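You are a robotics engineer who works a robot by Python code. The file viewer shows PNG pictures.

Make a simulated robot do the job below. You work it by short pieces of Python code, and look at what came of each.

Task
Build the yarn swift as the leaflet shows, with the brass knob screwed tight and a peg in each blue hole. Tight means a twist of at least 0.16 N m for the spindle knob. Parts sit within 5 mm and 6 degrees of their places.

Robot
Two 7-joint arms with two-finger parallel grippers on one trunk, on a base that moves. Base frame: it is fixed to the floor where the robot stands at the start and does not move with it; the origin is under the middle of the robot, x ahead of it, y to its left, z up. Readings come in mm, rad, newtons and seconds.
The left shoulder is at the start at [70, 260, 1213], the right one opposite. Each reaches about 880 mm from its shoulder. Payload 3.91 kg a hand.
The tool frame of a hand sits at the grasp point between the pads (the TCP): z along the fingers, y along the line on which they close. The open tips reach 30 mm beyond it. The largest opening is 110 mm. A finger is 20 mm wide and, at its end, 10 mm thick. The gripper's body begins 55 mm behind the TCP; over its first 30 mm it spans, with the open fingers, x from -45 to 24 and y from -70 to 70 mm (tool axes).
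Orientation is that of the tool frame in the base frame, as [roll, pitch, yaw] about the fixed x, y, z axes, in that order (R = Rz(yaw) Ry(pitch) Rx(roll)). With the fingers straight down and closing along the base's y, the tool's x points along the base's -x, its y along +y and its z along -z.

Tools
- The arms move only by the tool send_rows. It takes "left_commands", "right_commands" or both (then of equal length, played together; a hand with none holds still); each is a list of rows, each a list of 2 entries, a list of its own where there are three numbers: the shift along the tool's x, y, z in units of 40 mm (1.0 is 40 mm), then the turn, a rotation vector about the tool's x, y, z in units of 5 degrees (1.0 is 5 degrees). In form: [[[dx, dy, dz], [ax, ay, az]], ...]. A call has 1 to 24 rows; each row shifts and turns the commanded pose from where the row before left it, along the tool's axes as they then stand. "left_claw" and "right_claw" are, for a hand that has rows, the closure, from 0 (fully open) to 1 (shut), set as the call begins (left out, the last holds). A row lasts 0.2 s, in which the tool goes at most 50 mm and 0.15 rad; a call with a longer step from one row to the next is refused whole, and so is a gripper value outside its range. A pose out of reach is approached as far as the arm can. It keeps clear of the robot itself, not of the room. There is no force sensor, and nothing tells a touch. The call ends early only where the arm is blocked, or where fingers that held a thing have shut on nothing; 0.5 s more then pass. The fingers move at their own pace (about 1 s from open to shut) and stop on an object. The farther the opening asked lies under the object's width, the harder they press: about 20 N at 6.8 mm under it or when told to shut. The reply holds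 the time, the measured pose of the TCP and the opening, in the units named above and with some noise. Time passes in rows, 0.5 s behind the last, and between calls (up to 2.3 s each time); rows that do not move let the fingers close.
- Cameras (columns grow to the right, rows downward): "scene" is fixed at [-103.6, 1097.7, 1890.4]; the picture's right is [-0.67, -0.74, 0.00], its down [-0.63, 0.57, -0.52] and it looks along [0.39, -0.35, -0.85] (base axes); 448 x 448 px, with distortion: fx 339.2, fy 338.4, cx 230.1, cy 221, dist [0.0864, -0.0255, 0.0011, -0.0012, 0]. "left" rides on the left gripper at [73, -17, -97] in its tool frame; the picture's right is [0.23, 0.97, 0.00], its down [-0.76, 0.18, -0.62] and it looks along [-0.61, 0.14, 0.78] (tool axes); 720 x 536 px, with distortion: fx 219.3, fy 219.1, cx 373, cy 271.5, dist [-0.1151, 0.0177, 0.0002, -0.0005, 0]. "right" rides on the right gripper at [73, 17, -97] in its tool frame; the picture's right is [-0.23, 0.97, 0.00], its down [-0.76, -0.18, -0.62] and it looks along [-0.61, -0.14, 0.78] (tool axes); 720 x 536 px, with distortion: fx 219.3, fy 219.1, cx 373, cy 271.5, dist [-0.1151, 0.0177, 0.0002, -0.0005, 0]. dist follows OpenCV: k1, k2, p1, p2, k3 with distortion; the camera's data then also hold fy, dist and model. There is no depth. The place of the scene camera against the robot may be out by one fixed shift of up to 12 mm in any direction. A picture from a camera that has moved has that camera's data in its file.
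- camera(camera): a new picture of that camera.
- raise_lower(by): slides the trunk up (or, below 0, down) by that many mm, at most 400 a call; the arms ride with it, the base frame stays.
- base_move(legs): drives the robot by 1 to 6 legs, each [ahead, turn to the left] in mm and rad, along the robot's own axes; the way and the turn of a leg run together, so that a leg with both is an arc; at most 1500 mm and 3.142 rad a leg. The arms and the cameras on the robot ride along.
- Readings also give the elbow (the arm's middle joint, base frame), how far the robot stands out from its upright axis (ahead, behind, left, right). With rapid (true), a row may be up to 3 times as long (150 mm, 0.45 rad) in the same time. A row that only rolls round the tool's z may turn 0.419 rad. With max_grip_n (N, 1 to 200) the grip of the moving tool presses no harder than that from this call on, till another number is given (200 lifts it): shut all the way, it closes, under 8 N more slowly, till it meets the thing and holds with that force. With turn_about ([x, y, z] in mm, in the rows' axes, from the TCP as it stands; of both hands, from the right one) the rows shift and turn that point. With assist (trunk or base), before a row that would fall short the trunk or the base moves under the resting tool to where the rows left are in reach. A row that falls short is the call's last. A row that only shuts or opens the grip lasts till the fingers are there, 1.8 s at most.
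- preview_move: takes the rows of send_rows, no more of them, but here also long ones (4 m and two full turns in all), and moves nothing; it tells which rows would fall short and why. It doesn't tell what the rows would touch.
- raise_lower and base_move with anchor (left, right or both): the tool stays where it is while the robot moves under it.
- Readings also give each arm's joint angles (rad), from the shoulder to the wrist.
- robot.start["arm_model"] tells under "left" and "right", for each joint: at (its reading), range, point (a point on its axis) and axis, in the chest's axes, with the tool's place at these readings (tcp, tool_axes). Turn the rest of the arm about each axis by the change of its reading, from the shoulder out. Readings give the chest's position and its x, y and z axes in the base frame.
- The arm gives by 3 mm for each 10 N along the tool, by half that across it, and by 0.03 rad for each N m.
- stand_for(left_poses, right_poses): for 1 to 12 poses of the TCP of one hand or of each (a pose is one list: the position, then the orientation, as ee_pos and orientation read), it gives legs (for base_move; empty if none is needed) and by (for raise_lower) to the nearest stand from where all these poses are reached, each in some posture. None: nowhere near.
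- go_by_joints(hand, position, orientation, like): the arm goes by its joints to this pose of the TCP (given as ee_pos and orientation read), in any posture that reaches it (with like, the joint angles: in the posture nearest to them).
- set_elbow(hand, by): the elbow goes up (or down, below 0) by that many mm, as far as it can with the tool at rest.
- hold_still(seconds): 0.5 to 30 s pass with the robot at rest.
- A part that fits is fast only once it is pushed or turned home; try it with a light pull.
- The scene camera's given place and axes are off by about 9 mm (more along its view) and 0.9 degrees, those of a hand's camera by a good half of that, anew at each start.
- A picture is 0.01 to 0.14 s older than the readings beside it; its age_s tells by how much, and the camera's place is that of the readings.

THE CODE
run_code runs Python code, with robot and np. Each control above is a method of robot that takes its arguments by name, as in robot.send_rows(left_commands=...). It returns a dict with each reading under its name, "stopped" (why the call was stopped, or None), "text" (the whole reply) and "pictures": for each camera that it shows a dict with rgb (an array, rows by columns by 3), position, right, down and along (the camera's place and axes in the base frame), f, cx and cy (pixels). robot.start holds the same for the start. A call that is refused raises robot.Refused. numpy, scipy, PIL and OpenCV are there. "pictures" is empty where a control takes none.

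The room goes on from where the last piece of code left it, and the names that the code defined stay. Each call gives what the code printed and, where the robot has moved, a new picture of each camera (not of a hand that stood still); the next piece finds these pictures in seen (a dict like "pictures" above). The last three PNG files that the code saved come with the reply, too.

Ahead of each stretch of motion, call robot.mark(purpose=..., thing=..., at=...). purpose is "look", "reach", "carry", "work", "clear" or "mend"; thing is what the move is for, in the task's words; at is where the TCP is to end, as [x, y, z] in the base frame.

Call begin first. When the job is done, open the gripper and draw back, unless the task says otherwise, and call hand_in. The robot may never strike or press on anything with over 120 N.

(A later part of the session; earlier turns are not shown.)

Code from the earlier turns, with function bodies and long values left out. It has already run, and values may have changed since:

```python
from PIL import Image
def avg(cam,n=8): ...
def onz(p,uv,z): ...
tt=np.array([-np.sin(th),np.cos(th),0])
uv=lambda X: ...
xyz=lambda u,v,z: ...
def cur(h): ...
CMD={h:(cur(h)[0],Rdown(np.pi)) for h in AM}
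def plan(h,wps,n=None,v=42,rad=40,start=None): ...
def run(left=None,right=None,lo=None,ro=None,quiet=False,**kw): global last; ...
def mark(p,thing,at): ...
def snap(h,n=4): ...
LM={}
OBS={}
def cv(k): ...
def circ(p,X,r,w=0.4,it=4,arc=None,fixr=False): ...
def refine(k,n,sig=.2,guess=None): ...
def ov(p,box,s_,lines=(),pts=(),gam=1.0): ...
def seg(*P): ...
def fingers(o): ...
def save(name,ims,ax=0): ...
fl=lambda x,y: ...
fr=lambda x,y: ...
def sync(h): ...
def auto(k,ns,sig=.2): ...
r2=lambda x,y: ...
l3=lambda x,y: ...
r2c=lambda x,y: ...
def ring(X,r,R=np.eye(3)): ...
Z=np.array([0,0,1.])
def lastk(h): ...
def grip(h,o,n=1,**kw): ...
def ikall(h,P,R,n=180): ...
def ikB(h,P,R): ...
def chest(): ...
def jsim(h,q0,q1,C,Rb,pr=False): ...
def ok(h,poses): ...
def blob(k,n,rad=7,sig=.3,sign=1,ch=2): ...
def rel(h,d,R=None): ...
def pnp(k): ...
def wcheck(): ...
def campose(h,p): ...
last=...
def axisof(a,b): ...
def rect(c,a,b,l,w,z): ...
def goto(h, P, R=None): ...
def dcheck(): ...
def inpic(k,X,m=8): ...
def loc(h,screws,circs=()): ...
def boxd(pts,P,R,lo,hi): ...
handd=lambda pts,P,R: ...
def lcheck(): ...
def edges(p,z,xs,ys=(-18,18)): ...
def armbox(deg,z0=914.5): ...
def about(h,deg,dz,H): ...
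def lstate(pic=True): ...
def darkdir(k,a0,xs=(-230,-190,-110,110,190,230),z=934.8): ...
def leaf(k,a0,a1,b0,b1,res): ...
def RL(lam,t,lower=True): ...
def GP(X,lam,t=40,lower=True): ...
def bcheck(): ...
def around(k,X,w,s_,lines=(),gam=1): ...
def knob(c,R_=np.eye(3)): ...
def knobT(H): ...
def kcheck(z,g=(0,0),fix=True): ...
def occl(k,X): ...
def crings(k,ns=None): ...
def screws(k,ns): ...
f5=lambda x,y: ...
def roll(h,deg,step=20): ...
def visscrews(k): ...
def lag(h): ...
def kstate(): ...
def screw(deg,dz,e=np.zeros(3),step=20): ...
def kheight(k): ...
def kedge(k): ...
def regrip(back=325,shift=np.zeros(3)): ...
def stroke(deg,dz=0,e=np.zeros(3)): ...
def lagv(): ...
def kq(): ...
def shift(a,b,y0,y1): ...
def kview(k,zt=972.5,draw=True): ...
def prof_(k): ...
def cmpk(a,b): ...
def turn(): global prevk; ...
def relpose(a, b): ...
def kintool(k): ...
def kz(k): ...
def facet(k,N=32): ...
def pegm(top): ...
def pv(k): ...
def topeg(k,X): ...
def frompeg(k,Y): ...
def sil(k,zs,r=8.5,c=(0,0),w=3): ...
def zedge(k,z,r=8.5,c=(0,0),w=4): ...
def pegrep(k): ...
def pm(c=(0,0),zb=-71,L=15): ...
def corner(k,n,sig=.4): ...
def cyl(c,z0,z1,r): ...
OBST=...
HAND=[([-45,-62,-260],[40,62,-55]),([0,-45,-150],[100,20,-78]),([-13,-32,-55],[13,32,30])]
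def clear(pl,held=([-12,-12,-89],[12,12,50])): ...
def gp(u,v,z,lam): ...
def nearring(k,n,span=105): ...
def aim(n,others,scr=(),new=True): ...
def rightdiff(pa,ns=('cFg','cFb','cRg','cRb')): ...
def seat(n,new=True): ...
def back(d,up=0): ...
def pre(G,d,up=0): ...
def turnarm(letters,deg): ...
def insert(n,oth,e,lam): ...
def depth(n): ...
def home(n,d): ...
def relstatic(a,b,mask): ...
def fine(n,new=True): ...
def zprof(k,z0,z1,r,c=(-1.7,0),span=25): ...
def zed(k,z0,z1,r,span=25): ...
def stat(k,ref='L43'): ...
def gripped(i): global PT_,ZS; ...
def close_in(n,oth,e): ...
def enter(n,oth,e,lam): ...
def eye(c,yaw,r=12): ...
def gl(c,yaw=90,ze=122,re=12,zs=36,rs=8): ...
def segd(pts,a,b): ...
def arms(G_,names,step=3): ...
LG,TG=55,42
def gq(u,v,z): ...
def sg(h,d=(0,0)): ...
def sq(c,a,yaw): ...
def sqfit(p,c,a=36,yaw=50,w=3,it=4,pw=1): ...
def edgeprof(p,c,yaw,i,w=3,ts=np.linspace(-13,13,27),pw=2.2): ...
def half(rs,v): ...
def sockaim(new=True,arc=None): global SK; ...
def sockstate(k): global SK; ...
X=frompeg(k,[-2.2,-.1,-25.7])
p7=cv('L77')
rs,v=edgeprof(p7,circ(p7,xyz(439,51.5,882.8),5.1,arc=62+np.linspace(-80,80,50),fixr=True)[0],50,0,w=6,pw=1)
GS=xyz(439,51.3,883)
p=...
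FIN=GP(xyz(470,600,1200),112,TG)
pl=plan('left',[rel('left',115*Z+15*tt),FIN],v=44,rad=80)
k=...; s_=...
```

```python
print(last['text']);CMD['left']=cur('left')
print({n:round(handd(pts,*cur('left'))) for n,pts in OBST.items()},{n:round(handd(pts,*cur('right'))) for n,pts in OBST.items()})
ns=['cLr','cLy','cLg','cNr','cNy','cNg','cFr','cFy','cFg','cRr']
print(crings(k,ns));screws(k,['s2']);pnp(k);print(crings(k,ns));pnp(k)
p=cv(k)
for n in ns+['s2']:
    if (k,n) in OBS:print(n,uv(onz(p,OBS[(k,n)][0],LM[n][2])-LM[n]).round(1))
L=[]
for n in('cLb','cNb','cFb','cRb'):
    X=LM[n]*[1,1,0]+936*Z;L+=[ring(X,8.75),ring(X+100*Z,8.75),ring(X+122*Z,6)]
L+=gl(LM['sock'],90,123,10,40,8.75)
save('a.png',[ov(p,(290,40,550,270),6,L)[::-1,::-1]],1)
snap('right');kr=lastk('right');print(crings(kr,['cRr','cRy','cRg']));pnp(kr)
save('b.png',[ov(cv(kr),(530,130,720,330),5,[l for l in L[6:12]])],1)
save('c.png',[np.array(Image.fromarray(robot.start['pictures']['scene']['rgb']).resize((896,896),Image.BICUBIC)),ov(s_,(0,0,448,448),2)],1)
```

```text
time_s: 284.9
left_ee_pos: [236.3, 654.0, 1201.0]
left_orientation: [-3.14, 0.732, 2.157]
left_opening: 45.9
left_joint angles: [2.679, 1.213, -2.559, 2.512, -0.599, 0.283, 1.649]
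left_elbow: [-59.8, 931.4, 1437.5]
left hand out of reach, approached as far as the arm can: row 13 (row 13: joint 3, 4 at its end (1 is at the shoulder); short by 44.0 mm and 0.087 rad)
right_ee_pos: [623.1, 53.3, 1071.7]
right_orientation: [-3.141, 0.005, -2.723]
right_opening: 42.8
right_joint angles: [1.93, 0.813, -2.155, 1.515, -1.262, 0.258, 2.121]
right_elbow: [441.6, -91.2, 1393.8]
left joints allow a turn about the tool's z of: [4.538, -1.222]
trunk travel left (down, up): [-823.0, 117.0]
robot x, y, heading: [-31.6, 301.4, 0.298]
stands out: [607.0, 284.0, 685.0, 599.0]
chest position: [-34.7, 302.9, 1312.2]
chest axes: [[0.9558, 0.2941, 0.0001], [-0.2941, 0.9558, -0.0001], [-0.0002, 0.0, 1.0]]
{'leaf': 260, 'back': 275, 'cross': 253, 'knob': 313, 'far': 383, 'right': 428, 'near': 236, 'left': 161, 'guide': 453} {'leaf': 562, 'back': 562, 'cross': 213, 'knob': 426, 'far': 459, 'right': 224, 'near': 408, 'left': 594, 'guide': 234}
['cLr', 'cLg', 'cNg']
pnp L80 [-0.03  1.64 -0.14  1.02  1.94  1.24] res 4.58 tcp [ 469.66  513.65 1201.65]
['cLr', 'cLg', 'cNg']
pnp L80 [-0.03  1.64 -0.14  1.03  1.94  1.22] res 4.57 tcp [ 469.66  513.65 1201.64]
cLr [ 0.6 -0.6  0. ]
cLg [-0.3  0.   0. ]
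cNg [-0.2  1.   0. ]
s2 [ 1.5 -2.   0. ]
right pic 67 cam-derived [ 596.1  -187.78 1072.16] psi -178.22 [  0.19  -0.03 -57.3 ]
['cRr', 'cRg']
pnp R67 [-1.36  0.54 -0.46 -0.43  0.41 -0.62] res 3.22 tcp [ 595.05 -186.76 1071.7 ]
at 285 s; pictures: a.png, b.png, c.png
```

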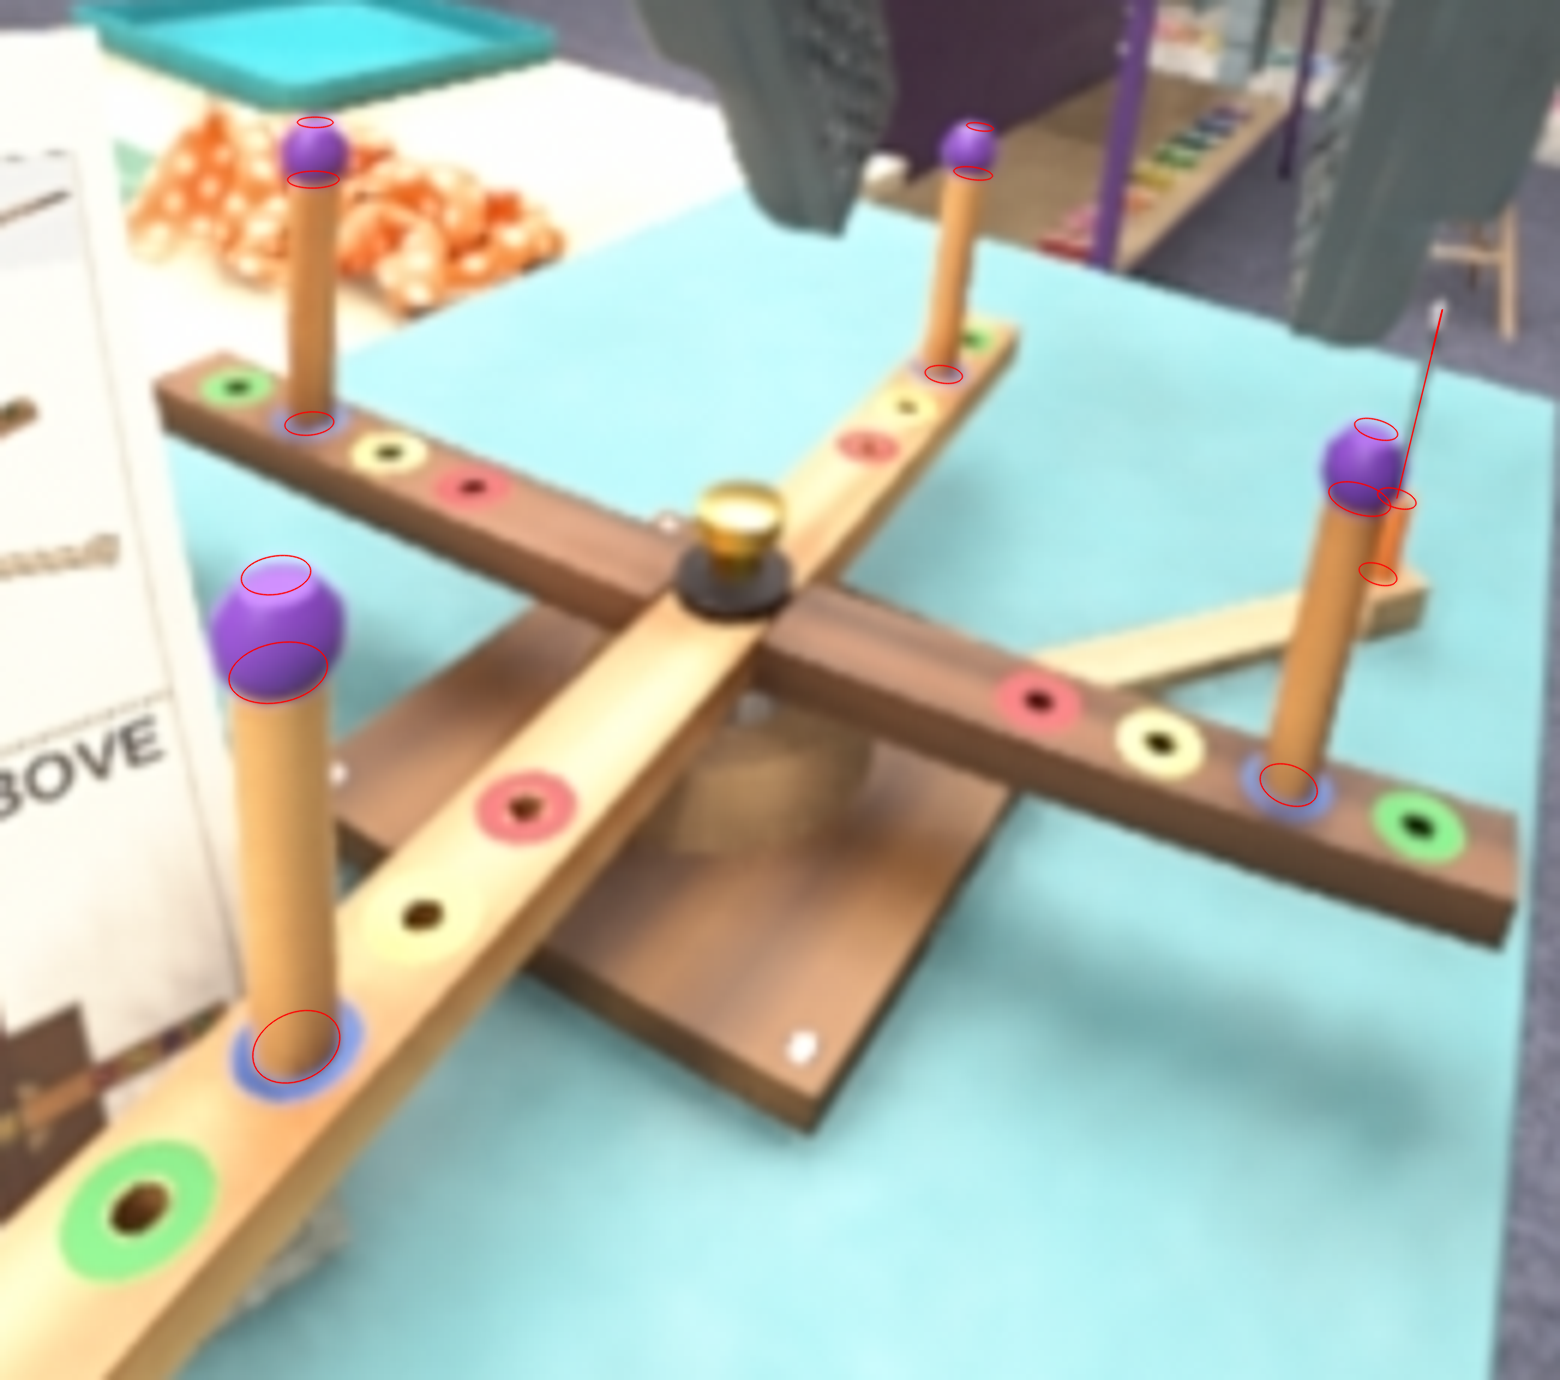

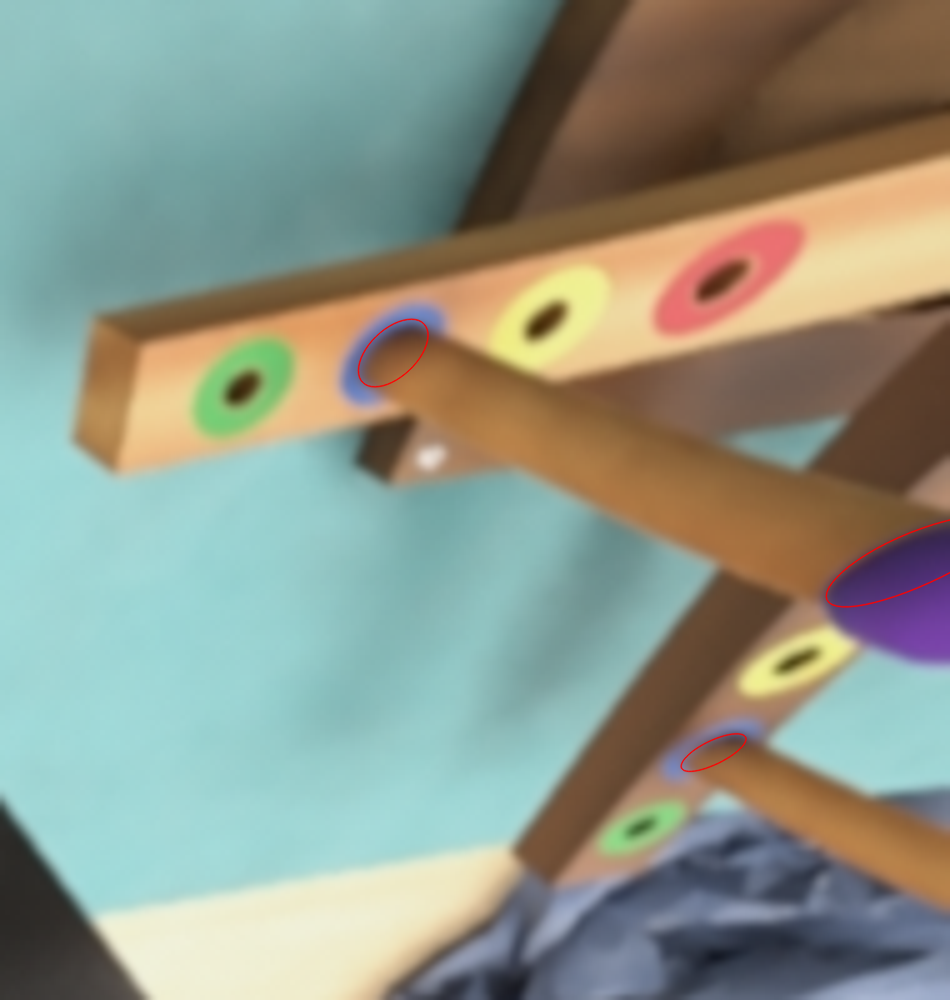

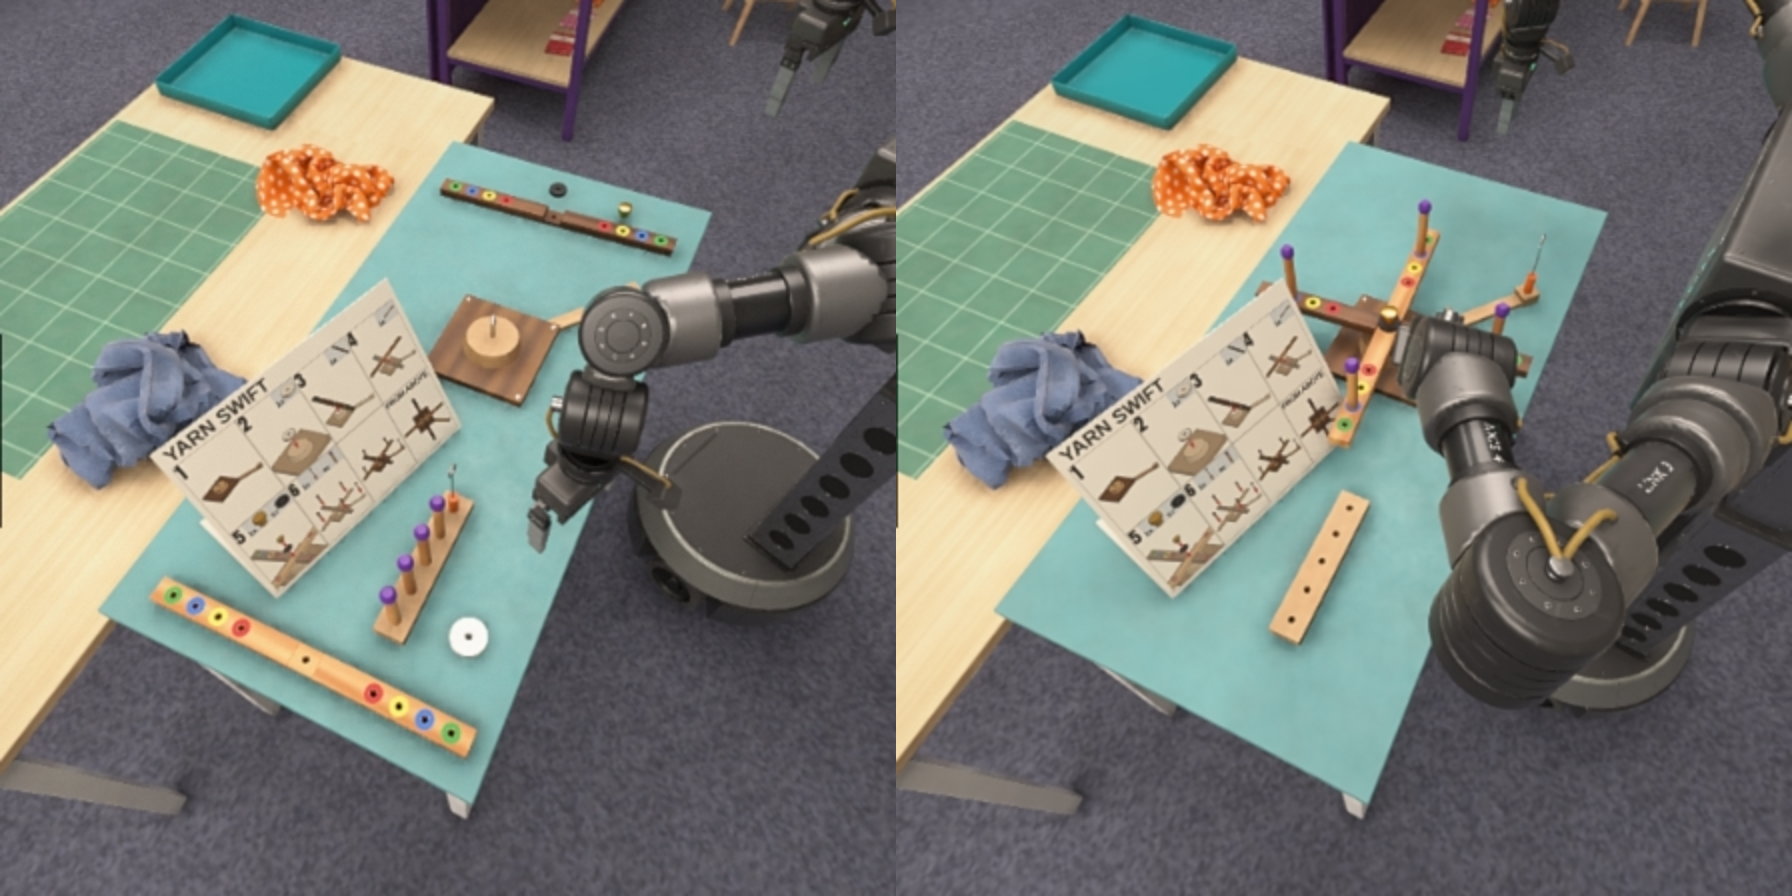

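Request:
hand_in()

```text
Handed in.
```

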